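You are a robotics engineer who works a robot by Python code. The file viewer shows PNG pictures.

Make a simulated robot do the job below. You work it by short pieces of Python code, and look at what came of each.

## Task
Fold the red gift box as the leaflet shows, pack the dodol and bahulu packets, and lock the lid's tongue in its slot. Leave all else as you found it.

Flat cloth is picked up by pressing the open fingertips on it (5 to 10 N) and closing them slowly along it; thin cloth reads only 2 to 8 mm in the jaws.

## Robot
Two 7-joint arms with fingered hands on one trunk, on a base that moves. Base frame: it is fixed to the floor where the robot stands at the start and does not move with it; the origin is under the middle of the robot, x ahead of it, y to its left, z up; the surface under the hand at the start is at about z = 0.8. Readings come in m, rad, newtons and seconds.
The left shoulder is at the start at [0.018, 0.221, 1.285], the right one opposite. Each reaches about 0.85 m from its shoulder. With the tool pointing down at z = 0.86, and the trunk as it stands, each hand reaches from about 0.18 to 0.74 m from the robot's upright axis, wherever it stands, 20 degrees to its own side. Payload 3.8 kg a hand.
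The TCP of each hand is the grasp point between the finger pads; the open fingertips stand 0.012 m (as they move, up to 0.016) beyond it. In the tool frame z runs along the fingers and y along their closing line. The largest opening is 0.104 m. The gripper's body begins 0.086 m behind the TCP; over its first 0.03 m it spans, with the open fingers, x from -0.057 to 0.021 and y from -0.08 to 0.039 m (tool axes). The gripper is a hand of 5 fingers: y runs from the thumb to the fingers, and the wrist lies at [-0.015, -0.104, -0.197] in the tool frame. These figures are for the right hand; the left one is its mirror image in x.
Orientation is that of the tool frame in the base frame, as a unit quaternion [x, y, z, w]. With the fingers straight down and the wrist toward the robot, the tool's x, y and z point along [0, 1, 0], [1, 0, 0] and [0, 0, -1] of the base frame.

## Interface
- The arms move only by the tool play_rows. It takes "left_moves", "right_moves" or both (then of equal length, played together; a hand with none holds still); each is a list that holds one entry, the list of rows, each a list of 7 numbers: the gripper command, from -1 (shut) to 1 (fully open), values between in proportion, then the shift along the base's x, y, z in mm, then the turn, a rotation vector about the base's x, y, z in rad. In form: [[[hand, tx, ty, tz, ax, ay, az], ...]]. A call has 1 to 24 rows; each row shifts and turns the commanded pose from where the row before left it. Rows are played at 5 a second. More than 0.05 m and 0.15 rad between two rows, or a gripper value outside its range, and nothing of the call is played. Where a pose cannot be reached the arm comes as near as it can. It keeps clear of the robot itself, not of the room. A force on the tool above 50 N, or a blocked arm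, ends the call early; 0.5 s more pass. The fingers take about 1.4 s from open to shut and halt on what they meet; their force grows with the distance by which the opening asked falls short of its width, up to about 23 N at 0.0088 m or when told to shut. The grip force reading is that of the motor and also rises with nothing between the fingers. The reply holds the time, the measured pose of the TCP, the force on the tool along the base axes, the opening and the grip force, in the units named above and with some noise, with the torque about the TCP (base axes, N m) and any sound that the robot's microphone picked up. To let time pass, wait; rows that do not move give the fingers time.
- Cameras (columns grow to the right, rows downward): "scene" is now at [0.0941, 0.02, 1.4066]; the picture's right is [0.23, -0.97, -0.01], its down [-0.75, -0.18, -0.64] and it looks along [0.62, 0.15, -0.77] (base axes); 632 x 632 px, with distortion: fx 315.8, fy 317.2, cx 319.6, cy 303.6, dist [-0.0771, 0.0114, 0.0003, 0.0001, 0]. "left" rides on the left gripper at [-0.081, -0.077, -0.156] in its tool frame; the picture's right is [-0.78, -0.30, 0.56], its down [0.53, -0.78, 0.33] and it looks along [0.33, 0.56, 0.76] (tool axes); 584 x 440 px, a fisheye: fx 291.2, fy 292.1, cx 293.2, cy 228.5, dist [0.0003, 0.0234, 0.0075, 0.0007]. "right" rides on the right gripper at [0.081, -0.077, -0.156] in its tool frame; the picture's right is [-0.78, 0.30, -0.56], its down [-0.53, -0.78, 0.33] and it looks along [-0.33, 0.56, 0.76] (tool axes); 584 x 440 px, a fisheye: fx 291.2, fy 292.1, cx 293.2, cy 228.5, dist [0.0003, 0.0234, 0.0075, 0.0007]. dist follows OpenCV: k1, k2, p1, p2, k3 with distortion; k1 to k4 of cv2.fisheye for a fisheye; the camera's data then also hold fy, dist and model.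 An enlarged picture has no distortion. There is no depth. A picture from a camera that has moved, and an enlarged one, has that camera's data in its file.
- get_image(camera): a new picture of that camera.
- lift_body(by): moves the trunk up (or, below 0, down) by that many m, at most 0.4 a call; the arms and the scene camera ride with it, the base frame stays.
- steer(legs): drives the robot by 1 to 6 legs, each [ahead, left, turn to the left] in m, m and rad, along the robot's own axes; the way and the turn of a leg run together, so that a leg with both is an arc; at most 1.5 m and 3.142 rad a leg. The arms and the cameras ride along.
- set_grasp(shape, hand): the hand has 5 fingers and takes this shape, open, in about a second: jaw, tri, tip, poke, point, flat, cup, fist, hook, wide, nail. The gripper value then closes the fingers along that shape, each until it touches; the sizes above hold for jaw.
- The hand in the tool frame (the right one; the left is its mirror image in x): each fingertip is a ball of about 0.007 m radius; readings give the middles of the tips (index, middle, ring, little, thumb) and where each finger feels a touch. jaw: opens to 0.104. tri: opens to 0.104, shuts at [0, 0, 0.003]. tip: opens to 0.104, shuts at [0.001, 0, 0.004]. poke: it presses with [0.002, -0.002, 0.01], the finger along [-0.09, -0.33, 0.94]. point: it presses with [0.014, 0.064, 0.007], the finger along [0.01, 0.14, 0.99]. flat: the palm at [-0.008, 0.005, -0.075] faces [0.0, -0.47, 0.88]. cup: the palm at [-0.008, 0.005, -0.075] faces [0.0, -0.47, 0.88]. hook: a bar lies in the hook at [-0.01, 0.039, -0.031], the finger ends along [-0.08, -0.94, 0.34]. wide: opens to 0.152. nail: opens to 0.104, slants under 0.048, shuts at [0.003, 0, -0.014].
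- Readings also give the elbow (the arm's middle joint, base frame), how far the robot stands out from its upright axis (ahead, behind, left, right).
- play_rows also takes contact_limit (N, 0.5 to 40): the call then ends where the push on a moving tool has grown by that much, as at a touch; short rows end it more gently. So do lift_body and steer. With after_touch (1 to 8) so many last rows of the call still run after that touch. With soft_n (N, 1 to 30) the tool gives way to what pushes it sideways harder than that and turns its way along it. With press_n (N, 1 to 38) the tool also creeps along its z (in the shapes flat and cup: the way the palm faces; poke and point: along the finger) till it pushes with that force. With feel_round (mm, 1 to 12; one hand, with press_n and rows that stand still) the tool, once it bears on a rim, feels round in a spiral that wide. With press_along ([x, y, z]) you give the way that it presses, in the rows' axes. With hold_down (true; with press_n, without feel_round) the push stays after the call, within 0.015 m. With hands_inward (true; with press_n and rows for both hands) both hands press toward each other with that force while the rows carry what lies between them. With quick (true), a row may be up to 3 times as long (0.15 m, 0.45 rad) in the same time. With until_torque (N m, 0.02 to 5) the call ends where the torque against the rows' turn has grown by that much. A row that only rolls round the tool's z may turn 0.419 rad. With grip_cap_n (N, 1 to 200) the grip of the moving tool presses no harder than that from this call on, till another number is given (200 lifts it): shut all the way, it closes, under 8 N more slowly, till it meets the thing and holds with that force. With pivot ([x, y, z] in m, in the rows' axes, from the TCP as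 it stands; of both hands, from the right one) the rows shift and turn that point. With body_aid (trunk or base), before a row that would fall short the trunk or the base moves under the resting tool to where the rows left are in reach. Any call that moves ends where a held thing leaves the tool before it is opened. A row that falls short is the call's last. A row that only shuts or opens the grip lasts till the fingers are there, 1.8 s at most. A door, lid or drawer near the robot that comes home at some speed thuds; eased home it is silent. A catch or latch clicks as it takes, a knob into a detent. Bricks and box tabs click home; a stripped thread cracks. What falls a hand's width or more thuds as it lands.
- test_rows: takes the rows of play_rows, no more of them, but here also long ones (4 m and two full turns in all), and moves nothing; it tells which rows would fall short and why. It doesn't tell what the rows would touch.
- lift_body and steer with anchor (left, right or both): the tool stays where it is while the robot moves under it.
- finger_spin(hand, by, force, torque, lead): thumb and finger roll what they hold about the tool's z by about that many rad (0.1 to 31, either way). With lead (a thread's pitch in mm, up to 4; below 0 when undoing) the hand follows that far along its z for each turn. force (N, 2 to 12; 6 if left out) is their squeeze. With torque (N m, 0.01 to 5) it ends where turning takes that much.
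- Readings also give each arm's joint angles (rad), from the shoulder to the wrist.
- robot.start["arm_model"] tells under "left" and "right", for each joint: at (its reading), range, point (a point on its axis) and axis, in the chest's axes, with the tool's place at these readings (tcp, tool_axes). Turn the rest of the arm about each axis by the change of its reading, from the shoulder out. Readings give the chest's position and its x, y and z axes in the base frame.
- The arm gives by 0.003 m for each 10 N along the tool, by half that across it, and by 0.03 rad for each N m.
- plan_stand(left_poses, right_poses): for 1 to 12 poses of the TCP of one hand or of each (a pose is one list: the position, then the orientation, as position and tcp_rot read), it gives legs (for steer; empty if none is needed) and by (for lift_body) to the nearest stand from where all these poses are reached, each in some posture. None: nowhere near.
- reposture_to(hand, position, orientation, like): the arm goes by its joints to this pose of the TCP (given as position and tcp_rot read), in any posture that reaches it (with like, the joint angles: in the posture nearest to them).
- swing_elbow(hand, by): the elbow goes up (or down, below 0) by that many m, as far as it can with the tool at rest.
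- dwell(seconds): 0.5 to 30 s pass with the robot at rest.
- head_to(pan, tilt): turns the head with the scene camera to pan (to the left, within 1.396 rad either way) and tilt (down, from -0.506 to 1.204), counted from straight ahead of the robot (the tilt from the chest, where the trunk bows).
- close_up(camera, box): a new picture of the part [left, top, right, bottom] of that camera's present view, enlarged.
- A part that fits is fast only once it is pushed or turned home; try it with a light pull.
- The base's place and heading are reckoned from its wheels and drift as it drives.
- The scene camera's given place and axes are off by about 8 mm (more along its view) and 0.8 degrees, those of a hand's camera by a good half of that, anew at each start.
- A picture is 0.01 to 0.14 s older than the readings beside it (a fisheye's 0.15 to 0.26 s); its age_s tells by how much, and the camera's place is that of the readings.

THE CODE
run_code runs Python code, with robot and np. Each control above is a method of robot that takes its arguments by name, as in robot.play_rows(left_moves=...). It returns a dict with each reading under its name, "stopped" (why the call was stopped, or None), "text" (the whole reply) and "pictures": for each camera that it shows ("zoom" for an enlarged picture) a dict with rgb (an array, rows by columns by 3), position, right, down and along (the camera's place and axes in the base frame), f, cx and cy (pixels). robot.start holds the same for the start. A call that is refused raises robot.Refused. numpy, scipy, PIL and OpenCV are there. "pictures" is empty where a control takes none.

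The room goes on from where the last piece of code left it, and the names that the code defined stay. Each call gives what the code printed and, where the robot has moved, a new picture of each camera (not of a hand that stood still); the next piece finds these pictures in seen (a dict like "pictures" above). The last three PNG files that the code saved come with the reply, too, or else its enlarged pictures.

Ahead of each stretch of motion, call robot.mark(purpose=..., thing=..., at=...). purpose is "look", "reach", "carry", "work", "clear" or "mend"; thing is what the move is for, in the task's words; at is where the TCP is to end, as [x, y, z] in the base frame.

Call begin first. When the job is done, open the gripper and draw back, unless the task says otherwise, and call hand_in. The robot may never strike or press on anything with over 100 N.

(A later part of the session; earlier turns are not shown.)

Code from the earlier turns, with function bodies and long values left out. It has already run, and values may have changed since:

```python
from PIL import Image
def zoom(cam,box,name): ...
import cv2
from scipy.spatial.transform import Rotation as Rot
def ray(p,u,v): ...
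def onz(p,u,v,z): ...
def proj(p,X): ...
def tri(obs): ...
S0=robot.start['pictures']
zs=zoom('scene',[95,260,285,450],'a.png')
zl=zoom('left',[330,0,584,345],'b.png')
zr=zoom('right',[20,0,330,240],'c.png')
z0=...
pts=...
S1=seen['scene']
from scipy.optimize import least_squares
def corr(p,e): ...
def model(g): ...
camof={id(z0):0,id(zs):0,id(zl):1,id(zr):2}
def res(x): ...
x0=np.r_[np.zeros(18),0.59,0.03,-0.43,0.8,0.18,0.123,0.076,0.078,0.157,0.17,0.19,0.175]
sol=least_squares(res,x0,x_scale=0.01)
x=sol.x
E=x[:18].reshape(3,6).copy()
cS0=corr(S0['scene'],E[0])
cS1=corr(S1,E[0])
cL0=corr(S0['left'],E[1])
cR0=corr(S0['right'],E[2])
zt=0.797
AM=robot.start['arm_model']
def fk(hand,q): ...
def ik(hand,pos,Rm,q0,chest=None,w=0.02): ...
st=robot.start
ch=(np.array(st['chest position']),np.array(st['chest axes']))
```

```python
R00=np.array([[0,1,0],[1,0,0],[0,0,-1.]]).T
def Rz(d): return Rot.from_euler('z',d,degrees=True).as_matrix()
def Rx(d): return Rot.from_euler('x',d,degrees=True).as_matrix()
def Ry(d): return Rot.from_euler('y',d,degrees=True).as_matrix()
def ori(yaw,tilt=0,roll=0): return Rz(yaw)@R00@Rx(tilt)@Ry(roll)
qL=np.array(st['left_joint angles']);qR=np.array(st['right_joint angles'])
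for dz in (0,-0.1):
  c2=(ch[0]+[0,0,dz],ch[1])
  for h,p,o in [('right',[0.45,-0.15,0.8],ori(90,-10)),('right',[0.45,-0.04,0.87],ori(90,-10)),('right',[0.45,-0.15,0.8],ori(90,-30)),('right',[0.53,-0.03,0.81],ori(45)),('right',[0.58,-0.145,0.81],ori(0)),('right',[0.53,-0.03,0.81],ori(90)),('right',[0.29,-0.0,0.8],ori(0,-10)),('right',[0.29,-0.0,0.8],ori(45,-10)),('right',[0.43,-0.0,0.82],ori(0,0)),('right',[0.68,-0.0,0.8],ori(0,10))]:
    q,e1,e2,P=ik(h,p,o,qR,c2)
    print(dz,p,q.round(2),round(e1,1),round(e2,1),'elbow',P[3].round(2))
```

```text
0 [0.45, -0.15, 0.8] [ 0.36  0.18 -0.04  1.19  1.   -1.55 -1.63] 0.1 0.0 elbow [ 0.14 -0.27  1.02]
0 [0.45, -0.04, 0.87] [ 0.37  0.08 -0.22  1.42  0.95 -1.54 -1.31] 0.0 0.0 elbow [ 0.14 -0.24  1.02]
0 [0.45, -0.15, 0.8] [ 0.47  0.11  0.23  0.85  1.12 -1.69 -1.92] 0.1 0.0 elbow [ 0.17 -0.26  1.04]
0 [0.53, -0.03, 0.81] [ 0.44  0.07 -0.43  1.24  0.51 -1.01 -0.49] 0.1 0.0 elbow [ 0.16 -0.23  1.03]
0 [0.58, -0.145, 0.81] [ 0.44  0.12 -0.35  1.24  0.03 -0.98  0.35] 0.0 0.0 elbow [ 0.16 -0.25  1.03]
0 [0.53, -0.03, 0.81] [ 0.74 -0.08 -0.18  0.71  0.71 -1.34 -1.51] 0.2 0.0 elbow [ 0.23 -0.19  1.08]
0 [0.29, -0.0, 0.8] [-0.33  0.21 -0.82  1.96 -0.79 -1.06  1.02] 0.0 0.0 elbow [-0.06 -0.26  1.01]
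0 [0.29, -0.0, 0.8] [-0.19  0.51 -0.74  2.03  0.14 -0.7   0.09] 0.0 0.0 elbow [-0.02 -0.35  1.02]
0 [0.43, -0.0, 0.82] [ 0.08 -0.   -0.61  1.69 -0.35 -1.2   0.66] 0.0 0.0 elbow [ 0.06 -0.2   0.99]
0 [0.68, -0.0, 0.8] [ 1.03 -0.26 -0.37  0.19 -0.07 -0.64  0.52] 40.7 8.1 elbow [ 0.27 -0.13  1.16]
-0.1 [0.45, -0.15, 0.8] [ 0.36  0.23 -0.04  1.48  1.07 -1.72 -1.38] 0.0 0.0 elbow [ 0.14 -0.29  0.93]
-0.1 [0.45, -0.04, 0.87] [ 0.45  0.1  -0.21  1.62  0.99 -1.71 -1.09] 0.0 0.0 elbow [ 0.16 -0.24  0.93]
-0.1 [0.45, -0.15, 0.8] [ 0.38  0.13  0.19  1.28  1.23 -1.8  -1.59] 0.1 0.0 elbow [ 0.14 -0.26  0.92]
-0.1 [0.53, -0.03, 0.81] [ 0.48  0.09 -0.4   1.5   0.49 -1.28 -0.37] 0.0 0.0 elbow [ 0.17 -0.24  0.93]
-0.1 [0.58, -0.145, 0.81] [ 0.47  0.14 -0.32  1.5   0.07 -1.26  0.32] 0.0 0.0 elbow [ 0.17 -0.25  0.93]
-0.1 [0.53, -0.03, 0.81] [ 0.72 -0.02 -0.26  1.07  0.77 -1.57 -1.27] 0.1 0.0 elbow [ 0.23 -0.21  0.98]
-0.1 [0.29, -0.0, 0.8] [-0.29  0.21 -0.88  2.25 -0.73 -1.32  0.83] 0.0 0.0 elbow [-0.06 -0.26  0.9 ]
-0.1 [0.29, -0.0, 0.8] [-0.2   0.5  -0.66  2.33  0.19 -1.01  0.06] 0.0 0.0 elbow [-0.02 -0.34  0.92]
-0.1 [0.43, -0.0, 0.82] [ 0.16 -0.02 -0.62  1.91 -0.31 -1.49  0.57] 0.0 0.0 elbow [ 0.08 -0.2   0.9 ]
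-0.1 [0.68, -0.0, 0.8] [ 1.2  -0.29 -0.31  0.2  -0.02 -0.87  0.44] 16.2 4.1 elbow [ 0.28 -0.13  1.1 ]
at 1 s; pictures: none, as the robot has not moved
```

```python
robot.mark(purpose='reach',thing='red gift box blank',at=[0.36,0.06,0.958])
r=robot.steer(legs=[[0.035,0.25,-0.155]])
print(r['stopped'],r['robot x, y, heading'],r['left_position'],r['right_position'])
r=robot.head_to(pan=-0.2,tilt=0.9)
print(r['text'])
```

```text
None [0.0511, 0.243, -0.158] [0.57, 0.4181, 0.9482] [0.3629, 0.0515, 0.9588]
time: 4.8
left_position: [0.5712, 0.4207, 0.9478]
left_tcp_rot: [0.76, 0.65, 0.0, 0.0]
left_contact_force: [-0.7, 0.1, 0.7]
left_wrist_torque: [-0.02, -0.04, -0.01]
left_finger_gap: 0.1036
left_grasp_force: 0.0
left_shape: jaw
left_fingertips: [[-0.0057, 0.057, 0.0036], [0.0108, 0.0593, 0.0041], [0.0274, 0.0603, 0.0001], [0.0433, 0.0572, -0.0195], [0.0001, -0.0593, 0.002]]
left_joint angles: [0.187, 0.579, -0.199, 1.979, 0.401, -1.353, 0.387]
left_elbow: [0.1947, 0.6041, 1.0439]
right_position: [0.3636, 0.0546, 0.959]
right_tcp_rot: [0.76, 0.65, 0.0, 0.0]
right_contact_force: [0.3, -0.3, 0.4]
right_wrist_torque: [0.02, -0.04, -0.01]
right_finger_gap: 0.1036
right_grasp_force: 0.1
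right_shape: jaw
right_fingertips: [[0.0053, 0.0582, 0.0032], [-0.0113, 0.0589, 0.004], [-0.0278, 0.0587, -0.0006], [-0.0423, 0.0577, -0.0183], [0.0002, -0.0598, 0.0025]]
right_joint angles: [-0.211, 0.326, -0.347, 2.485, -0.073, -1.56, 0.468]
right_elbow: [-0.0163, -0.0524, 1.0074]
trunk travel left (down, up): [-0.357, 0.1]
robot x, y, heading: [0.0512, 0.243, -0.158]
stands out: [0.561, 0.343, 0.451, 0.369]
chest position: [0.0313, 0.2485, 1.2864]
chest axes: [[0.9877, -0.1539, -0.0278], [0.154, 0.9881, 0.0002], [0.0274, -0.0044, 0.9996]]
head pan, tilt: [-0.201, 0.902]
at 5 s; pictures: scene, right, left
```

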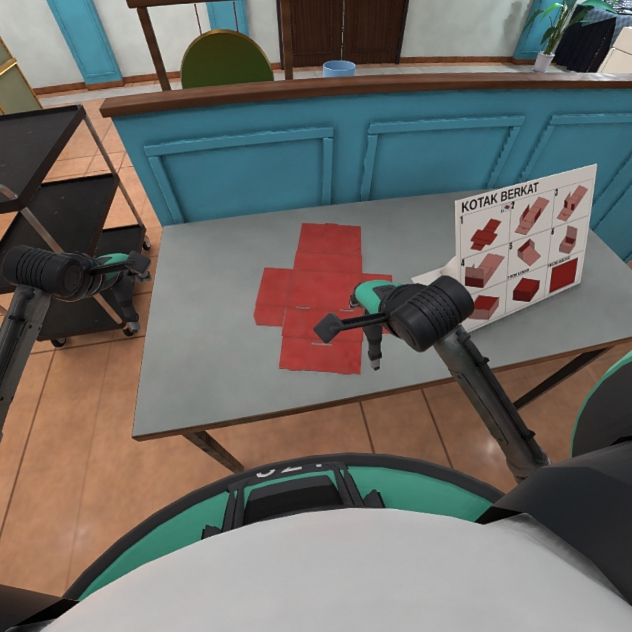

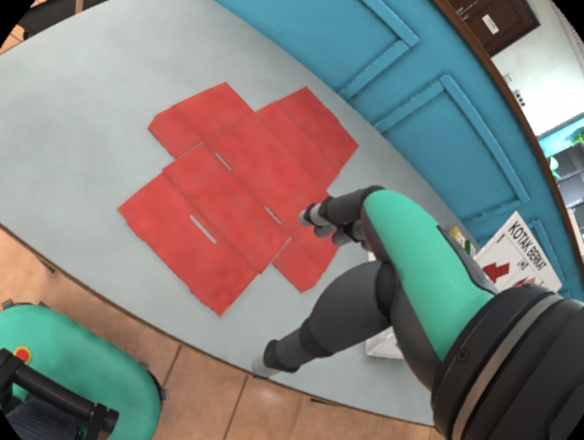

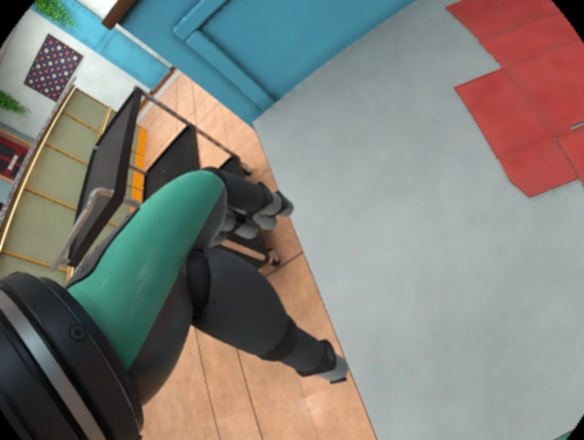

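```python
zoom('scene',[452,240,542,330],'a.png')
zoom('scene',[495,225,595,325],'b.png')
zoom('right',[420,195,510,285],'c.png')
```

```text
at 5 s; pictures: a.png, b.png, c.png
```

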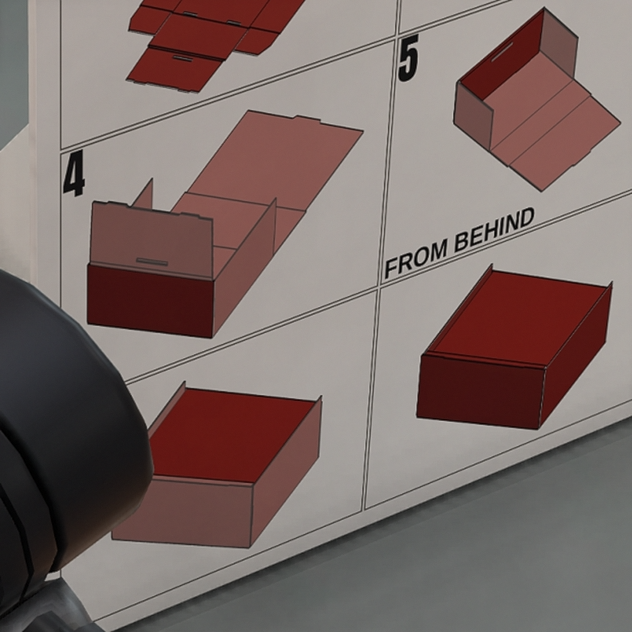

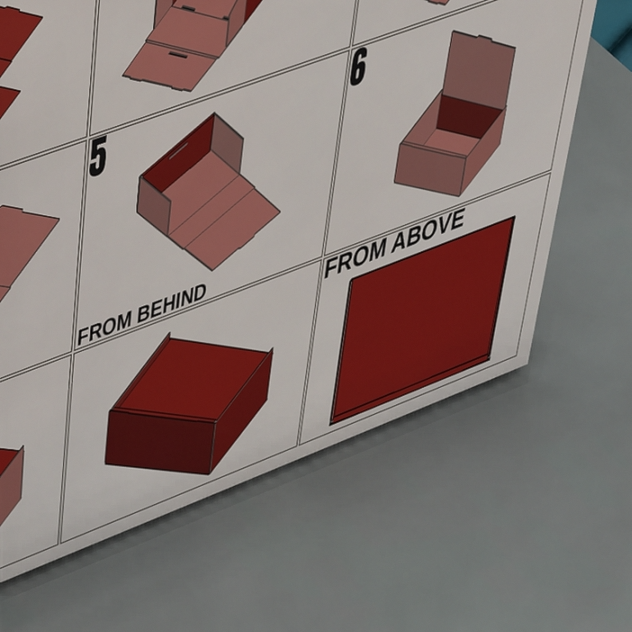

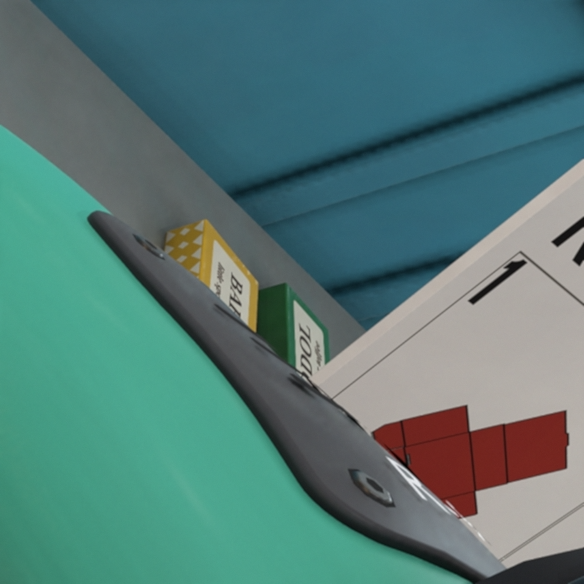

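```python
CI={'scene':0,'left':1,'right':2}
def cz(cam,box,name=None):
    p=robot.close_up(camera=cam,box=[int(b) for b in box])['pictures']['zoom']
    if name: Image.fromarray(p['rgb']).save(name)
    p=dict(p);p['cam']=cam
    return p
def C(p,cam=None): return corr(p,E[CI[cam or p['cam']]])
def rectify(p,o,ex,ey,xr,yr,res=0.0005,grid=0.01):
    # picture: up = +ex, left = +ey
    xs=np.arange(xr[1],xr[0],-res);ys=np.arange(yr[1],yr[0],-res)
    Xg,Yg=np.meshgrid(xs,ys,indexing='ij')
    P=np.array(o)+Xg.reshape(-1,1)*np.array(ex)+Yg.reshape(-1,1)*np.array(ey)
    uv=proj(p,P).astype(np.float32).reshape(len(xs),len(ys),2)
    im=cv2.remap(p['rgb'],uv[...,0],uv[...,1],cv2.INTER_CUBIC).copy()
    if grid:
        ov=im.copy()
        for g in np.arange(np.ceil(xr[0]/grid),xr[1]/grid):
            i=int(round((xr[1]-g*grid)/res));cv2.line(ov,(0,i),(im.shape[1],i),(255,255,255) if g%5 else (255,255,0),1)
        for g in np.arange(np.ceil(yr[0]/grid),yr[1]/grid):
            j=int(round((yr[1]-g*grid)/res));cv2.line(ov,(j,0),(j,im.shape[0]),(255,255,255) if g%5 else (255,255,0),1)
        im=cv2.addWeighted(im,0.8,ov,0.2,0)
        for g in np.arange(np.ceil(xr[0]/grid),xr[1]/grid):
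            if g%5==0: cv2.putText(im,'%d'%round(g*grid*1000),(2,int((xr[1]-g*grid)/res)),0,0.4,(255,255,0),1)
        for g in np.arange(np.ceil(yr[0]/grid),yr[1]/grid):
            if g%5==0: cv2.putText(im,'%d'%round(g*grid*1000),(int((yr[1]-g*grid)/res),12),0,0.4,(255,255,0),1)
    return im
th=-0.4185;ex=np.array([np.cos(th),np.sin(th),0]);ey=np.array([-np.sin(th),np.cos(th),0]);o=[0.5927,0.0324,0.7974]
Image.fromarray(rectify(C(zs,'scene'),o,ex,ey,(-0.24,0.27),(-0.18,0.18))).save('a.png')
zs2=cz('scene',[240,212,410,382]);zr2=cz('right',[110,70,370,330]);zl2=cz('left',[420,0,584,210])
Image.fromarray(rectify(C(zs2),o,ex,ey,(-0.24,0.27),(-0.18,0.18))).save('b.png')
Image.fromarray(rectify(C(zr2),o,ex,ey,(-0.24,0.27),(-0.18,0.18))).save('c.png')
```

```text
at 5 s; pictures: a.png, b.png, c.png
```

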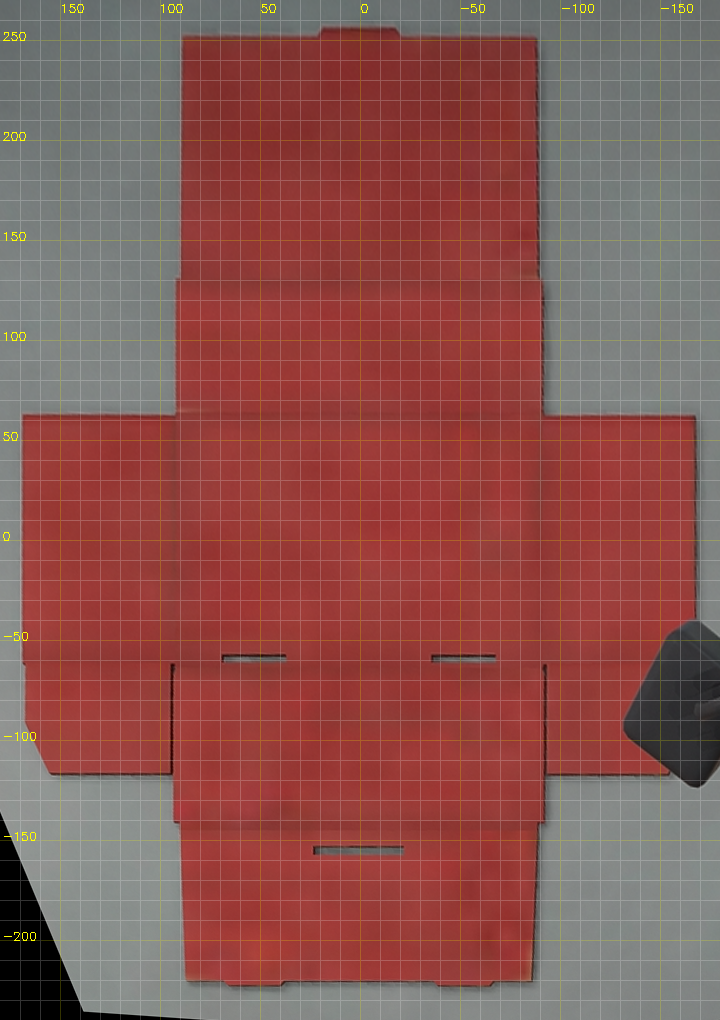

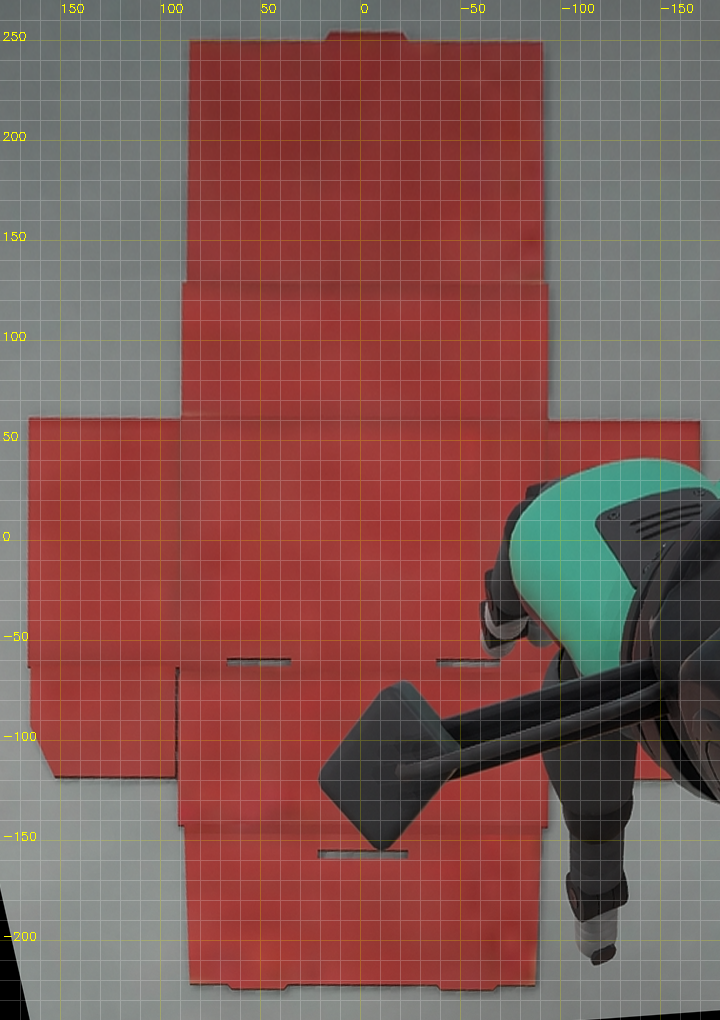

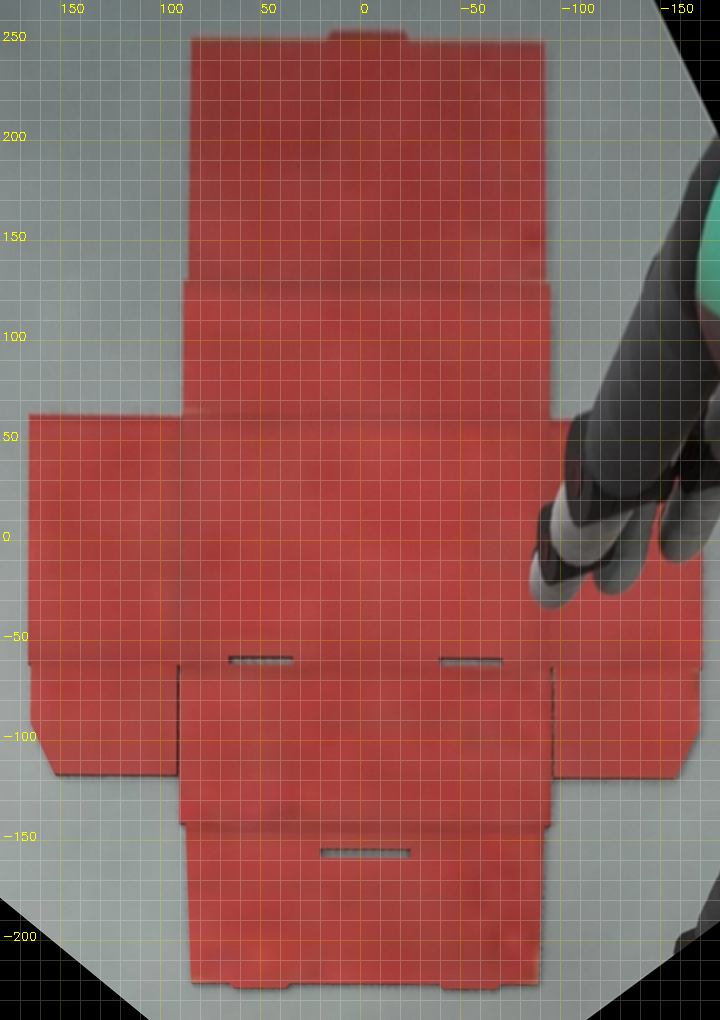

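```python
from scipy.interpolate import PchipInterpolator
from scipy.spatial.transform import Slerp
last=r
def pose(h): return np.array(last[h+'_position']),Rot.from_quat(last[h+'_tcp_rot']).as_matrix()
cmd={h:[*pose(h),1.0] for h in ('left','right')}
def sync(h): cmd[h][0],cmd[h][1]=pose(h)
def _prep(h,wps,v,w):
    W=[tuple(cmd[h])]
    for a in wps:
        p,R_,g=a
        W.append((W[-1][0] if p is None else np.array(p,float),W[-1][1] if R_ is None else R_,W[-1][2] if g is None else g))
    s=[0]
    for a,b in zip(W,W[1:]):
        s.append(s[-1]+max(np.linalg.norm(b[0]-a[0])/v,Rot.from_matrix(b[1]@a[1].T).magnitude()/w,abs(b[2]-a[2])/0.3,1e-3))
    return W,np.array(s)
def _sample(W,s,N,ease,lin):
    t=np.linspace(0,1,N+1)
    t=(1-ease)*t+ease*(3*t*t-2*t**3)
    ss=np.clip(t*s[-1],0,s[-1])
    P=np.array([a[0] for a in W])
    P=np.stack([np.interp(ss,s,P[:,i]) for i in range(3)],1) if (lin or len(W)<3) else PchipInterpolator(s,P)(ss)
    Q=Slerp(s,Rot.from_matrix([a[1] for a in W]))(ss)
    G=np.interp(ss,s,[a[2] for a in W])
    return [[float(np.clip(G[i+1],-1,1)),*map(float,(P[i+1]-P[i])*1000),*map(float,(Q[i+1]*Q[i].inv()).as_rotvec())] for i in range(N)]
def plan(left=None,right=None,v=0.035,w=0.12,ease=0.35,lin=False,N=None,still=0):
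    pr={h:_prep(h,a,v,w) for h,a in (('left',left),('right',right)) if a is not None}
    N=N or max(1,int(np.ceil(max(s[-1] for W,s in pr.values())*(1+0.2*ease))))
    rows={h:_sample(W,s,N,ease,lin) for h,(W,s) in pr.items()}
    for h in rows: rows[h]+=[[rows[h][-1][0],0,0,0,0,0,0]]*still
    return rows,{h:list(W[-1]) for h,(W,s) in pr.items()}
def brief(r,hs=('left','right')):
    print('t',r['time'],'stopped',r['stopped'])
    for h in hs:
        print(' ',h,'pos',np.array(r[h+'_position']),'box',tobox(r[h+'_position']).round(4),'F',r[h+'_contact_force'],'T',r[h+'_wrist_torque'],'gap',r[h+'_finger_gap'],'gf',r[h+'_grasp_force'],'err mm',((np.array(r[h+'_position'])-cmd[h][0])*1000).round(1))
    known=('time','left_position','right_position','left_tcp','right_tcp','left_contact_force:','right_contact_force:','left_wrist','right_wrist','left_finger','right_finger','left_grasp','right_grasp','left_shape','right_shape','left_joint','right_joint','left_elbow','right_elbow','trunk travel','robot x','stands out','chest','head pan')
    for l in r['text'].split('\n'):
        if not l.startswith(known): print('   |',l)
def go(left=None,right=None,v=0.035,w=0.12,ease=0.35,lin=False,N=None,still=0,quiet=False,**kw):
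    global last
    rows,end=plan(left,right,v,w,ease,lin,N,still)
    n=len(next(iter(rows.values())));k=int(np.ceil(n/24));m=int(np.ceil(n/k))
    for i in range(0,n,m):
        r=robot.play_rows(**{h+'_moves':[a[i:i+m]] for h,a in rows.items()},**kw)
        last=r
        if r['stopped']: break
    for h in rows:
        cmd[h]=end[h]
        if r['stopped'] or 'press_n' in kw or 'soft_n' in kw: sync(h)
    if not quiet: brief(r,list(rows))
    return r
def test(left=None,right=None,**k):
    rows,end=plan(left,right,**k)
    if len(next(iter(rows.values())))>24: rows,end=plan(left,right,N=24,**k)
    print(robot.test_rows(**{h+'_moves':[a] for h,a in rows.items()})['text'])
def shape(h,s):
    global last
    last=robot.set_grasp(shape=s,hand=h);cmd[h][2]=1.0
    return last
BOX=dict(o=np.array([0.5927,0.0324,0.7965])-0.0015*ex-0.0025*ey,th=-24.1)
def B(X,Y,Z=0): return BOX['o']+Rz(BOX['th'])@np.array([X,Y,Z])
def BO(yaw,tilt=0,roll=0): return ori(BOX['th']+yaw,tilt,roll)
def tobox(p): return Rz(-BOX['th'])@(np.array(p)-BOX['o'])
def G(gap): return gap/0.052-1
def tips(h):
    p,R_=pose(h);return p+np.array(last[h+'_fingertips'])@R_.T
def mark(purpose,thing,at): robot.mark(purpose=purpose,thing=thing,at=[float(a) for a in at])
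shape('left','nail');print(last['left_fingertips'],last['left_finger_gap'])
tR=B(0.005,-0.04,0.035)
mark('reach','red gift box blank',tR)
wl=[([0.55,0.39,0.91],ori(-70,-5),G(0.04))]
wr=[(B(-0.03,-0.035,0.10),BO(18),G(0.075)),(tR,BO(20),G(0.07))]
test(wl,wr)
r=go(wl,wr)
print(last['left_fingertips'],last['right_fingertips'])
```

```text
[[-0.0006, 0.0576, 0.0032], [0.0089, -0.003, -0.0456], [0.0266, -0.0071, -0.0523], [0.0365, -0.0089, -0.0569], [0.0001, -0.0593, 0.002]] 0.1033
every row is in reach
left fingertips at the last pose, as now bent (base frame): [[0.568, 0.334, 0.912], [0.556, 0.399, 0.956], [0.569, 0.409, 0.961], [0.579, 0.415, 0.966], [0.529, 0.444, 0.903]]
right fingertips at the last pose, as now bent (base frame): [[0.637, -0.007, 0.828], [0.636, -0.024, 0.827], [0.635, -0.041, 0.831], [0.632, -0.055, 0.85], [0.519, -0.004, 0.829]]
t 8.3 stopped None
  left pos [0.5485 0.3895 0.9107] box [-0.1847  0.3104  0.1142] F [0.9, -0.4, 0.0] T [-0.01, -0.03, 0.02] gap 0.0399 gf 0.1 err mm [-1.5 -0.5  0.7]
  right pos [ 0.5795 -0.0096  0.8325] box [ 0.0066 -0.0412  0.036 ] F [-0.9, -0.7, -0.6] T [0.0, 0.03, -0.01] gap 0.0713 gf 0.1 err mm [ 1.  -1.8  1. ]
   | left joints allow a turn about the tool's z of: [2.443, -2.793]
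   | right joints allow a turn about the tool's z of: [1.745, -1.571]
[[-0.0022, 0.0252, -0.0144], [0.0085, -0.0033, -0.0482], [0.0248, -0.0065, -0.056], [0.0364, -0.0078, -0.0628], [-0.0013, -0.027, -0.0147]] [[0.0049, 0.0421, 0.0046], [-0.0111, 0.0425, 0.0041], [-0.0275, 0.0417, 0.0005], [-0.0419, 0.0406, -0.0118], [-0.0007, -0.0424, 0.0023]]
at 8 s; pictures: scene, right, left
```

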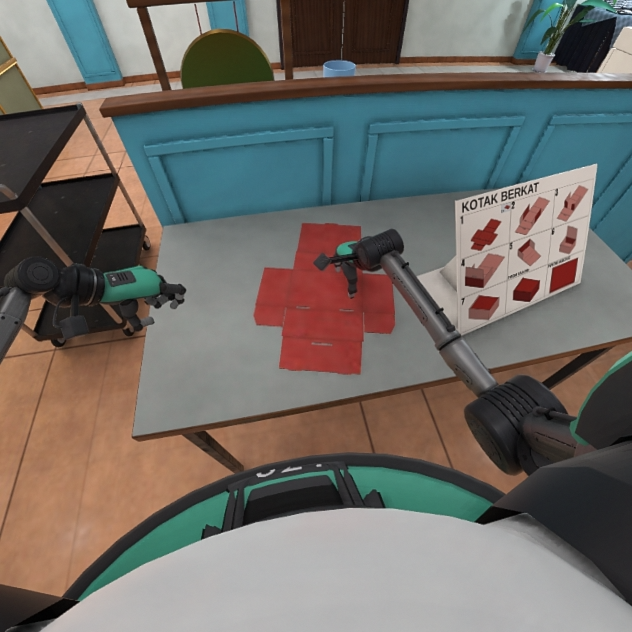

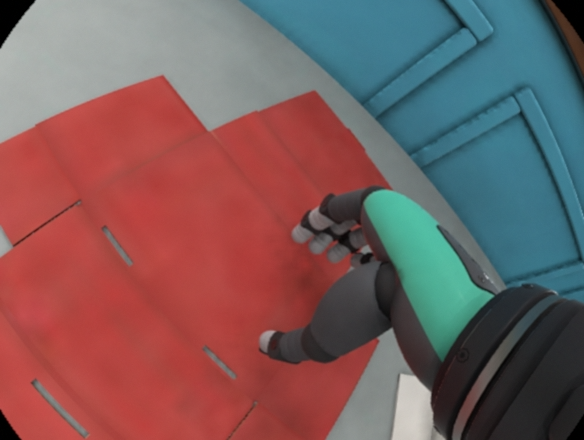

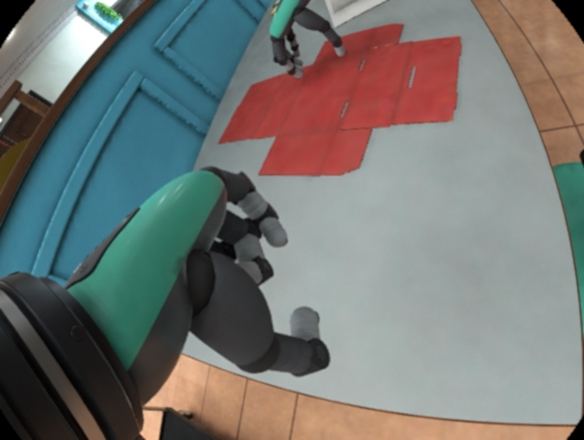

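```python
def draw(p,pts3,name,lines=(),rad=None):
    im=p['rgb'].copy();q=C(p)
    for i,X in enumerate(pts3):
        u,v=proj(q,X)[0];cv2.circle(im,(int(round(u)),int(round(v))),2,(0,255,0),-1)
        if rad:
            u2,v2=proj(q,np.array(X)+rad*np.array(q['right']))[0];cv2.circle(im,(int(round(u)),int(round(v))),int(round(np.hypot(u2-u,v2-v))),(0,255,0),1)
    for a,b in lines:
        uv=proj(q,np.linspace(a,b,12))
        cv2.polylines(im,[np.round(uv*8).astype(np.int32)],False,(0,255,255),1,cv2.LINE_AA,3)
    Image.fromarray(im).save(name)
a=cz('left',[265,290,355,380]);draw(a,tips('left')[[0,4]],'a.png',rad=0.007)
b=cz('left',[215,170,305,260]);draw(b,tips('left')[[0,4]],'b.png',rad=0.007)
c=cz('scene',[115,265,195,345]);draw(c,tips('left')[[0,4]],'c.png',rad=0.007)
nz=(a,b,c,pose('left'))
```

```text
at 8 s; pictures: a.png, b.png, c.png
```

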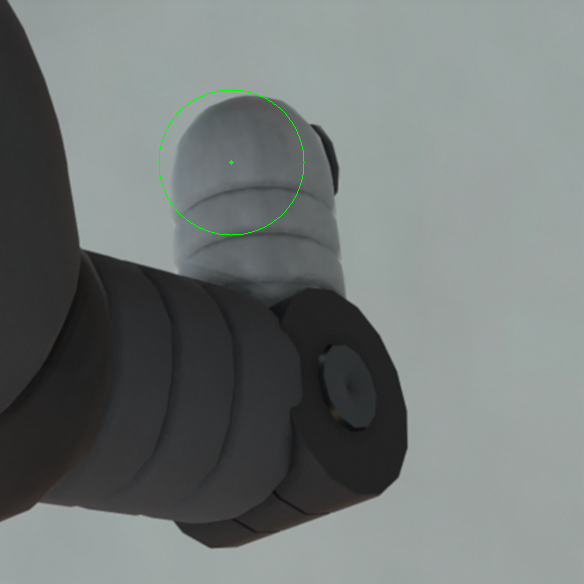

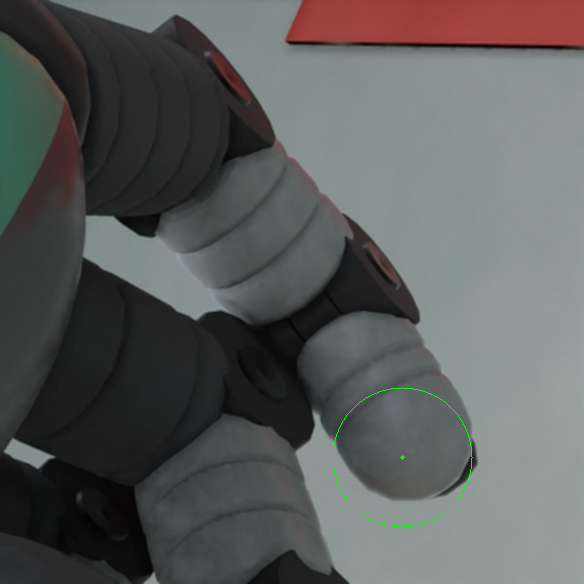

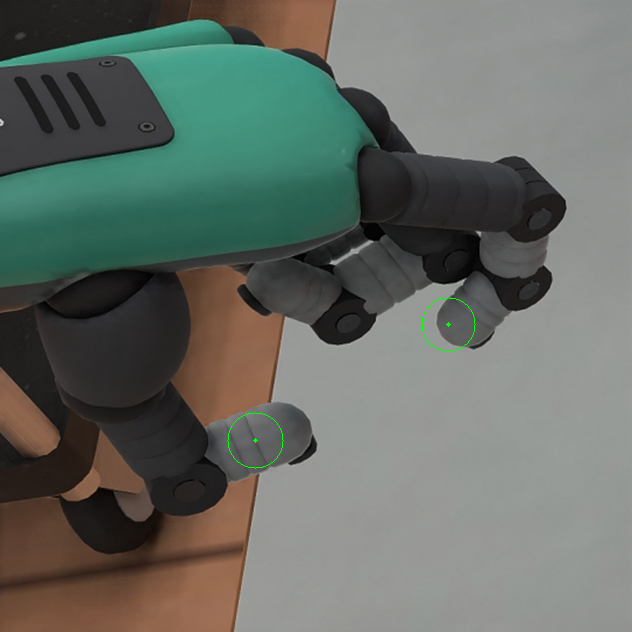

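```python
pL,RL=nz[3]
def totool(p,u,v,xp):
    o,d=ray(C(p),u,v);o=RL.T@(o-pL);d=RL.T@d
    return (o+d*(xp-o[0])/d[0])*1000
a,b,c=nz[:3]
print('thumb ball',totool(a,250,172,-0.0013),totool(c,283,432,-0.0013))
for xo in (0.008,0.0095): print('thumb IP',totool(a,348,387,-0.0013-xo),totool(c,190,490,-0.0013-xo))
print('thumb nail corner',totool(a,314,124,-0.0013-0.004),totool(a,338,190,-0.0013-0.005),totool(c,315,440,-0.0013-0.004),totool(c,293,463,-0.0013-0.005))
print('index ball',totool(b,402,432,-0.0022),totool(c,465,317,-0.0022))
for xo in (0.007,0.0085): print('index DIP',totool(b,380,263,-0.0022-xo),totool(c,532,290,-0.0022-xo),'PIP',totool(b,230,78,-0.0022-xo),totool(c,540,217,-0.0022-xo))
print('index nail',totool(b,445,495,-0.0022-0.004),totool(b,476,455,-0.0022-0.005),totool(c,472,347,-0.0022-0.004),totool(c,493,335,-0.0022-0.005))
```

```text
thumb ball [ -1.3    -27.7565 -11.8042] [ -1.3    -21.1352 -11.7754]
thumb IP [ -9.3    -50.8664 -22.4986] [ -9.3    -43.9646 -20.2656]
thumb IP [-10.8    -51.3789 -25.3638] [-10.8    -43.6162 -21.8576]
thumb nail corner [ -5.3    -23.683   -2.9696] [ -6.3    -31.2987  -5.1232] [ -5.3    -16.5397  -7.5301] [ -6.3    -23.8865  -5.798 ]
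index ball [ -2.2     28.9858 -12.6389] [ -2.2     29.4242 -13.1941]
index DIP [ -9.2     44.0231 -18.3667] [ -9.2     46.5298 -16.0513] PIP [ -9.2     60.1992 -35.9346] [ -9.2     58.7565 -36.7065]
index DIP [-10.7     41.3745 -21.3206] [-10.7     46.5746 -17.657 ] PIP [-10.7     57.1863 -38.4928] [-10.7     58.7604 -38.243 ]
index nail [ -6.2     17.3444 -15.9497] [-7.2    24.2412 -8.5944] [-6.2    26.2878 -6.7638] [-7.2    32.1518 -7.4708]
at 8 s; pictures: none, as the robot has not moved
```

```python
mark('reach','red gift box blank',B(0.005,-0.04,0.012))
r=go(right=[(B(0.005,-0.04,0.003),BO(20,-1.5),None)],v=0.008,contact_limit=3)
print(tips('right'))
```

```text
t 9.8 stopped stopped in row 4 (right hand): the force on the tool changed by as much as was asked; the commanded pose now lies on the row's line, as far along as the tool got
  right pos [ 0.5773 -0.0077  0.8142] box [ 0.0038 -0.0404  0.0177] F [0.1, 0.5, 0.7] T [-0.01, 0.03, 0.04] gap 0.071 gf 0.0 err mm [0. 0. 0.]
   | right_touch: [-, -, -, -, [0.0041, -0.048, 0.0111]]
   | right joints allow a turn about the tool's z of: [1.745, -1.396]
   | stopped in row 4 (right hand): the force on the tool changed by as much as was asked; the commanded pose now lies on the row's line, as far along as the tool got
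[[ 0.6197 -0.006   0.81  ]
 [ 0.6189 -0.022   0.8105]
 [ 0.6168 -0.0382  0.8141]
 [ 0.6145 -0.0525  0.8264]
 [ 0.535  -0.0052  0.8115]]
at 10 s; pictures: scene, right
```

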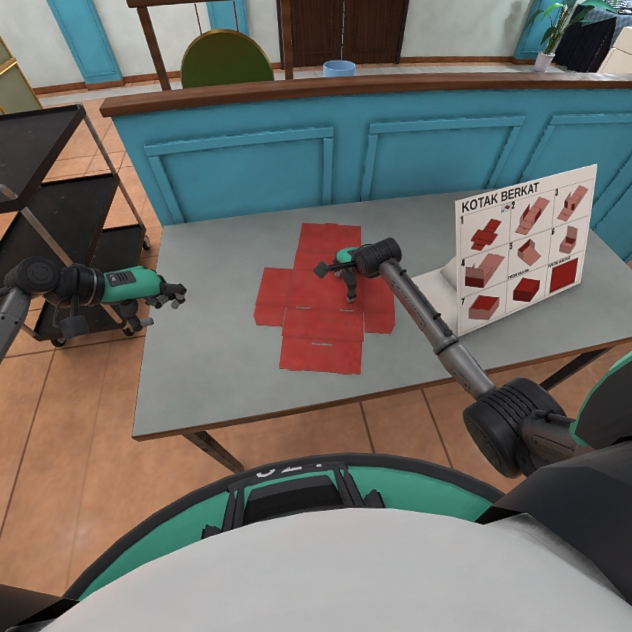

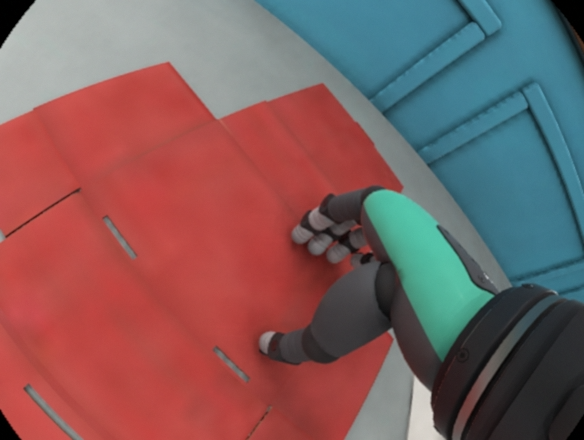

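```python
BOX['o'][2]=0.801
rel=tobox(cmd['right'][0]);Rrel=Rz(-BOX['th'])@cmd['right'][1]
BOX0=dict(o=BOX['o'].copy(),th=BOX['th'])
BOX['o']=np.array([0.525,0.17,0.801]);BOX['th']=-8.8
mark('work','red gift box blank',B(*rel))
r=go(right=[(None,None,None)],N=2,press_n=6)
print(tips('right'))
rel[2]=cmd['right'][0][2]-0.801
r=go(right=[(B(*rel),Rz(BOX['th'])@Rrel,None)],v=0.016,ease=0.6,press_n=6,hold_down=True)
```

```text
t 10.4 stopped None
  right pos [ 0.5776 -0.008   0.8141] box [ 0.0792 -0.1679  0.0131] F [0.4, 0.1, 4.0] T [-0.01, 0.17, 0.01] gap 0.0709 gf 0.1 err mm [0. 0. 0.]
   | left_mean force: [0.03, 0.37, 0.23]
   | right_mean force: [-0.11, 0.09, 3.51]
   | right_touch: [-, [-0.0071, 0.0417, 0.0118], -, -, [0.0038, -0.0487, 0.0107]]
   | right joints allow a turn about the tool's z of: [1.745, -1.396]
[[ 0.62   -0.0063  0.81  ]
 [ 0.6192 -0.0223  0.8105]
 [ 0.6171 -0.0385  0.8141]
 [ 0.6148 -0.0528  0.8265]
 [ 0.5353 -0.0055  0.8113]]
t 13.2 stopped None
  right pos [0.5245 0.1277 0.8139] box [ 0.006  -0.0419  0.0129] F [3.2, -1.0, 5.3] T [-0.06, 0.1, 0.02] gap 0.0702 gf 0.1 err mm [0. 0. 0.]
   | right_still pressing with: 6
   | right_touch: [-, [-0.0069, 0.0406, 0.0112], -, -, [-0.0012, -0.0479, 0.0115]]
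   | right joints allow a turn about the tool's z of: [0.873, -1.92]
at 13 s; pictures: scene, right
```

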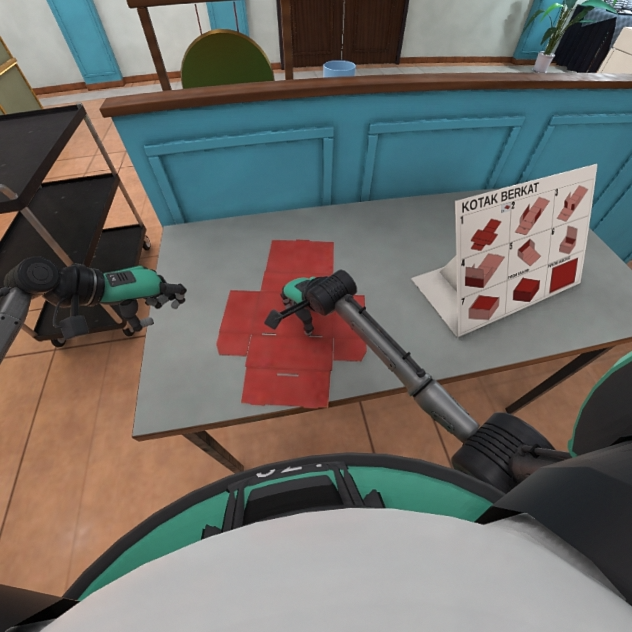

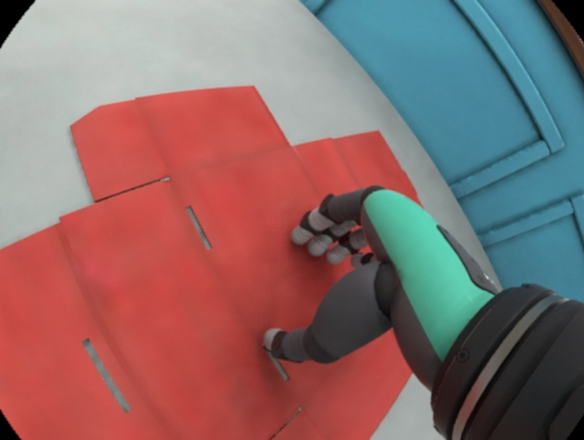

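```python
from scipy.ndimage import map_coordinates
OUT=[(-.2205,.0865),(-.145,.0895),None,(-.141,.092),(-.119,.092),None,(-.117,.095),(-.117,.155),(-.091,.167),(-.064,.167),None,(-.062,.168),(.0625,.168),(.0625,.092),(.1305,.092),None,(.132,.0895),(.2515,.089),(.2515,.022),None,(.2515,-.022),(.2515,-.089),(.132,-.0895),None,(.1305,-.092),(.0625,-.092),(.0625,-.168),(-.062,-.168),None,(-.064,-.167),(-.091,-.167),(-.117,-.155),(-.117,-.095),None,(-.119,-.092),(-.141,-.092),None,(-.145,-.0895),(-.2205,-.0865),(-.2205,-.069),None,(-.2205,-.035),(-.2205,.035),None,(-.2205,.069),(-.2205,.0865)]
SEG=[(np.array([*a,0.0013]),np.array([*b,0.0013])) for a,b in zip(OUT,OUT[1:]) if a and b]
def redness(im):
    im=im.astype(float);return (im[...,0]-0.5*(im[...,1]+im[...,2]))
def measure(p,q,segs,tf,win=0.006):
    rd=cv2.GaussianBlur(redness(p['rgb']),(0,0),0.8);lum=p['rgb'].astype(float);H,W=rd.shape;out=[]
    for a,b in segs:
        L=np.linalg.norm(b-a);t=(b-a)/L;n=np.array([-t[1],t[0],0])
        for s in np.arange(0.004,L-0.003,0.006):
            X=a+t*s;ks=np.linspace(-win,win,61)
            uv=proj(q,np.array([tf(X+k*n) for k in ks]))
            if uv.min()<2 or uv[:,0].max()>W-3 or uv[:,1].max()>H-3: continue
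            pr=map_coordinates(rd,[uv[:,1],uv[:,0]],order=1)
            col=lum[int(uv[-1,1]),int(uv[-1,0])]
            if pr[:4].mean()<45 or abs(pr[-4:].mean())>14 or col.min()<75: continue
            mid=(pr[:4].mean()+pr[-4:].mean())/2;i=np.argmax(pr<mid)
            if (pr[i:]>mid).any(): continue
            f=(pr[i-1]-mid)/(pr[i-1]-pr[i]);out.append((X,n,uv[i-1]+(uv[i]-uv[i-1])*f))
    return out
def rays(q,UV):
    d=((UV[:,0]-q['cx'])/q['f'])[:,None]*q['right']+((UV[:,1]-q['cy'])/q['f'])[:,None]*q['down']+q['along']
    return q['position'],d
def eres(q,M,x,y,th,z):
    X=np.array([m[0] for m in M]);n=np.array([m[1] for m in M]);UV=np.array([m[2] for m in M])
    o,d=rays(q,UV);P=o+d*((z+0.0013-o[2])/d[:,2])[:,None]
    Pb=(P-[x,y,z])@Rz(th)
    return ((Pb-X)*n).sum(1)
def fitbox(pics,segs=SEG,wins=(0.012,0.006,0.004),apply=True):
    x=np.array([*BOX['o'][:2],BOX['th']]);z=BOX['o'][2]
    for win in wins:
        tf=lambda X:np.array([x[0],x[1],z])+Rz(x[2])@X
        Ms=[measure(p,C(p),segs,tf,win) for p in pics]
        s=least_squares(lambda y:np.concatenate([eres(C(p),M,*y,z) for p,M in zip(pics,Ms) if M])*1000,x,loss='soft_l1',x_scale=[.001,.001,.3]);x=s.x
    print('fit',x,[len(M) for M in Ms],'rms',[np.sqrt(np.mean(eres(C(p),M,*x,z)**2)).round(4) for p,M in zip(pics,Ms) if M])
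    if apply: BOX['o'][:2]=x[:2];BOX['th']=x[2]
    return Ms,x
cs=C(seen['scene'],'scene')
P4=[onz(cs,*uv,0.802) for uv in [(271,240),(333,242),(242,403),(328,407)]]
m1=(P4[0]+P4[1])/2;m0=(P4[2]+P4[3])/2;d=m1-m0
BOX['th']=np.degrees(np.arctan2(d[1],d[0]));BOX['o'][:2]=(m0+d*0.2205/0.472)[:2];print(BOX)
zs3=cz('scene',[200,230,385,415]);zr3=cz('right',[40,60,420,440]);zl3=cz('left',[190,20,520,300],'a.png')
Ms3,_=fitbox([zs3,zr3,zl3])
for p in (zs3,zr3,zl3): fitbox([p],apply=False)
```

```text
{'o': array([0.5446, 0.1291, 0.801 ]), 'th': np.float64(-22.12321169490829)}
fit [  0.5448   0.1287 -22.6025] [179, 75, 75] rms [np.float64(0.0012), np.float64(0.0017), np.float64(0.0012)]
fit [  0.5441   0.1284 -22.4992] [178] rms [np.float64(0.0012)]
fit [  0.5467   0.1243 -21.4277] [82] rms [np.float64(0.0009)]
fit [  0.5502   0.1306 -21.4323] [155] rms [np.float64(0.001)]
at 13 s; pictures: a.png
```

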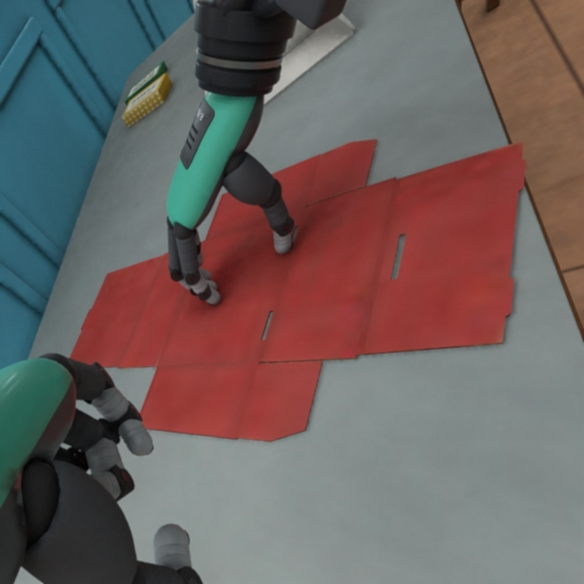

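```python
zs['cam']='scene';zl['cam']='left';zr['cam']='right'
def meas_set(pics,x,z,win=0.006,segs=SEG):
    tf=lambda X:np.array([x[0],x[1],z])+Rz(x[2])@X
    return [(p,measure(p,C(p),segs,tf,win)) for p in pics]
sets=[meas_set([zs,zl,zr],[0.5927,0.0324,-23.98],0.7961),meas_set([zs2,zr2,zl2],[*BOX0['o'][:2],-24.1],0.7961),meas_set([zs3,zr3,zl3],[*BOX['o'][:2],BOX['th']],0.801,0.009)]
print([[len(M) for p,M in s] for s in sets])
tl=pL+np.array([[-0.0022,0.0252,-0.0144],[-0.0013,-0.027,-0.0147]])@RL.T
ptobs=[(nz[0],tl[1],(250,172)),(nz[1],tl[0],(402,432)),(nz[2],tl[1],(283,432)),(nz[2],tl[0],(465,317))]
def calib(sets,X0,E0):
    def f(x):
        E_=x[:18].reshape(3,6);sc=x[18];out=[]
        for k,s in enumerate(sets):
            for p,M in s:
                if len(M)>3:
                    M2=[(m[0]*[sc,sc,1],m[1],m[2]) for m in M]
                    out+=list(eres(corr(p,E_[CI[p['cam']]]),M2,*x[19+3*k:22+3*k],0.801)/0.0005*np.sqrt(10/max(len(M),10)))
        for p,X,uv in ptobs:
            o,d=ray(corr(p,E_[CI[p['cam']]]),*uv);v=X-o;out+=list((v-d*(v@d))/0.0015)
        out+=list(E_[0]/[.005,.005,.009,.009,.009,.009])+list(E_[1]/[.003,.003,.005,.005,.005,.005])+list(E_[2]/[.003,.003,.005,.005,.005,.005])
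        return np.array(out)
    s=least_squares(f,np.r_[E0.ravel(),1,np.ravel(X0)],x_scale='jac',loss='soft_l1')
    return s.x[:18].reshape(3,6),s.x[18],s.x[19:].reshape(-1,3),s
E2,sc,XS,s=calib(sets,[[0.5927,0.0324,-24],[*BOX0['o'][:2],-24.1],[*BOX['o'][:2],BOX['th']]],E)
print(E2,sc,XS,s.fun[-30:].round(1))
for k,st_ in enumerate(sets): print([np.sqrt(np.mean(eres(corr(p,E2[CI[p['cam']]]),[(m[0]*[sc,sc,1],m[1],m[2]) for m in M],*XS[k],0.801)**2)).round(4) for p,M in st_ if M])
def chest(): return np.array(last['chest position']),np.array(last['chest axes'])
def reach(h,p,o,dz=0):
    c=chest();q,e1,e2,P=ik(h,p,o,np.array(last[h+'_joint angles']),(c[0]+[0,0,dz],c[1]))
    print(h,np.round(p,3),q.round(2),round(e1,1),round(e2,1),'elbow',P[3].round(2),'wrist',P[5].round(2))
for dz in (0,-0.08):
    reach('left',B(-0.03,0.15,0),BO(-85,-5),dz);reach('left',B(-0.03,0.04,0.05),BO(-85,-5),dz);reach('right',B(-0.03,-0.15,0),BO(90,-5),dz)
```

```text
[[211, 210, 223], [191, 201, 131], [175, 118, 144]]
[[-0.0026  0.0055 -0.016  -0.0033 -0.0032 -0.0082]
 [-0.0021  0.0015  0.0058  0.0032  0.0008  0.0129]
 [-0.0018 -0.0013 -0.0114 -0.0003  0.0074  0.0024]] 0.9908619527374951 [[  0.5896   0.0335 -24.0949]
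 [  0.5877   0.0342 -24.2769]
 [  0.5466   0.1296 -22.1531]] [ 0.6 -0.1  0.4  0.4  2.2 -1.1 -1.1  3.5  0.4 -1.   2.1 -0.3 -0.5  1.1 -1.8 -0.4 -0.4 -0.9 -0.7  0.5  1.2  0.6  0.2  2.6 -0.6 -0.4 -2.3 -0.1  1.5  0.5]
[np.float64(0.0004), np.float64(0.0006), np.float64(0.0006)]
[np.float64(0.0005), np.float64(0.0006), np.float64(0.0006)]
[np.float64(0.0009), np.float64(0.0008), np.float64(0.0011)]
left [0.575 0.279 0.801] [ 0.77  0.21 -0.53  0.69  1.26 -1.39 -1.72] 0.1 0.0 elbow [0.32 0.47 1.09] wrist [0.63 0.39 0.99]
left [0.532 0.177 0.851] [ 0.69  0.17 -0.65  1.06  1.21 -1.36 -1.36] 0.0 0.0 elbow [0.31 0.46 1.07] wrist [0.58 0.29 1.04]
right [0.459 0.002 0.801] [ 0.21  0.36 -0.16  1.42  1.09 -1.34 -1.33] 0.0 0.0 elbow [ 0.1  -0.08  1.02] wrist [ 0.43 -0.12  0.99]
left [0.575 0.279 0.801] [ 0.75  0.32 -0.54  1.03  1.31 -1.51 -1.48] 0.0 0.0 elbow [0.32 0.51 1.01] wrist [0.63 0.39 0.99]
left [0.532 0.177 0.851] [ 0.74  0.23 -0.64  1.26  1.25 -1.47 -1.18] 0.0 0.0 elbow [0.32 0.48 1.  ] wrist [0.58 0.29 1.04]
right [0.459 0.002 0.801] [ 0.23  0.42 -0.13  1.64  1.11 -1.47 -1.14] 0.0 0.0 elbow [ 0.1  -0.1   0.95] wrist [ 0.43 -0.12  0.99]
at 13 s; pictures: none, as the robot has not moved
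```

```python
E=E2.copy()
SEG=[(a*[sc,sc,1],b*[sc,sc,1]) for a,b in SEG]
BOX['o'][:2]=XS[2][:2];BOX['th']=XS[2][2]
HW=0.0912;HD=0.0616;HS=0.0753
NT={'left':np.array([-0.0013,-0.025,-0.006]),'right':np.array([0.0013,-0.025,-0.006])}
def at(P,R_,pt,g=None): return (np.array(P)-R_@pt,R_,g)
oL=BO(-87,-5)
wl=[at(B(-0.025,0.20,0.05),oL,NT['left']),at(B(-0.025,HW+HS+0.010,0.010),oL,NT['left'])]
wr=[(cmd['right'][0]+[0,0,0.012],None,None),(B(0.0,-0.047,0.026),BO(15,0.5),G(0.064)),(B(0.0,-0.047,0.016),None,None)]
mark('reach','left side wall of the box',wl[-1][0])
test(wl,wr,v=0.025)
r=go(wl,wr,v=0.025)
r=go(right=[(None,None,None)],N=3,press_n=9,hold_down=True)
print(tobox(tips('left')[4]),tobox(tips('left')[0]))
a=cz('left',[250,250,400,400],'a.png')
```

```text
every row is in reach
left fingertips at the last pose, as now bent (base frame): [[0.572, 0.253, 0.824], [0.593, 0.282, 0.854], [0.61, 0.28, 0.862], [0.621, 0.278, 0.868], [0.591, 0.305, 0.82]]
right fingertips at the last pose, as now bent (base frame): [[0.57, 0.087, 0.81], [0.567, 0.071, 0.809], [0.567, 0.054, 0.813], [0.564, 0.039, 0.825], [0.484, 0.092, 0.811]]
t 15.4 stopped None
  left pos [0.5817 0.2774 0.8055] box [-0.0232  0.1501  0.0045] F [0.2, 1.1, -0.2] T [0.01, 0.0, 0.02] gap 0.0387 gf 0.0 err mm [-1.2 -0.7 -1.7]
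  right pos [0.5276 0.0875 0.8147] box [-0.0017 -0.0462  0.0137] F [-0.1, 0.3, 0.0] T [-0.01, -0.03, -0.01] gap 0.0645 gf 0.1 err mm [-1.3  1.4 -2.3]
   | right_touch: [-, [-0.01, 0.0383, 0.0119], -, -, -]
   | left joints allow a turn about the tool's z of: [0.0, -3.665]
   | right joints allow a turn about the tool's z of: [1.047, -2.094]
t 16.2 stopped None
  right pos [0.5287 0.0868 0.8131] box [-0.0004 -0.0464  0.0121] F [-0.6, -0.5, 8.8] T [-0.03, -0.22, -0.01] gap 0.0644 gf 0.1 err mm [0. 0. 0.]
   | left_mean force: [-0.34, 0.14, -0.1]
   | right_mean force: [-0.31, 0.16, 6.37]
   | right_still pressing with: 9
   | right_touch: [[0.0096, 0.0422, 0.0116], [-0.0107, 0.0383, 0.0121], -, -, [0.0041, -0.0444, 0.0119]]
   | right joints allow a turn about the tool's z of: [1.047, -2.094]
[-0.0273  0.1798  0.018 ] [-0.0247  0.125   0.0216]
at 16 s; pictures: scene, right, left, a.png
```

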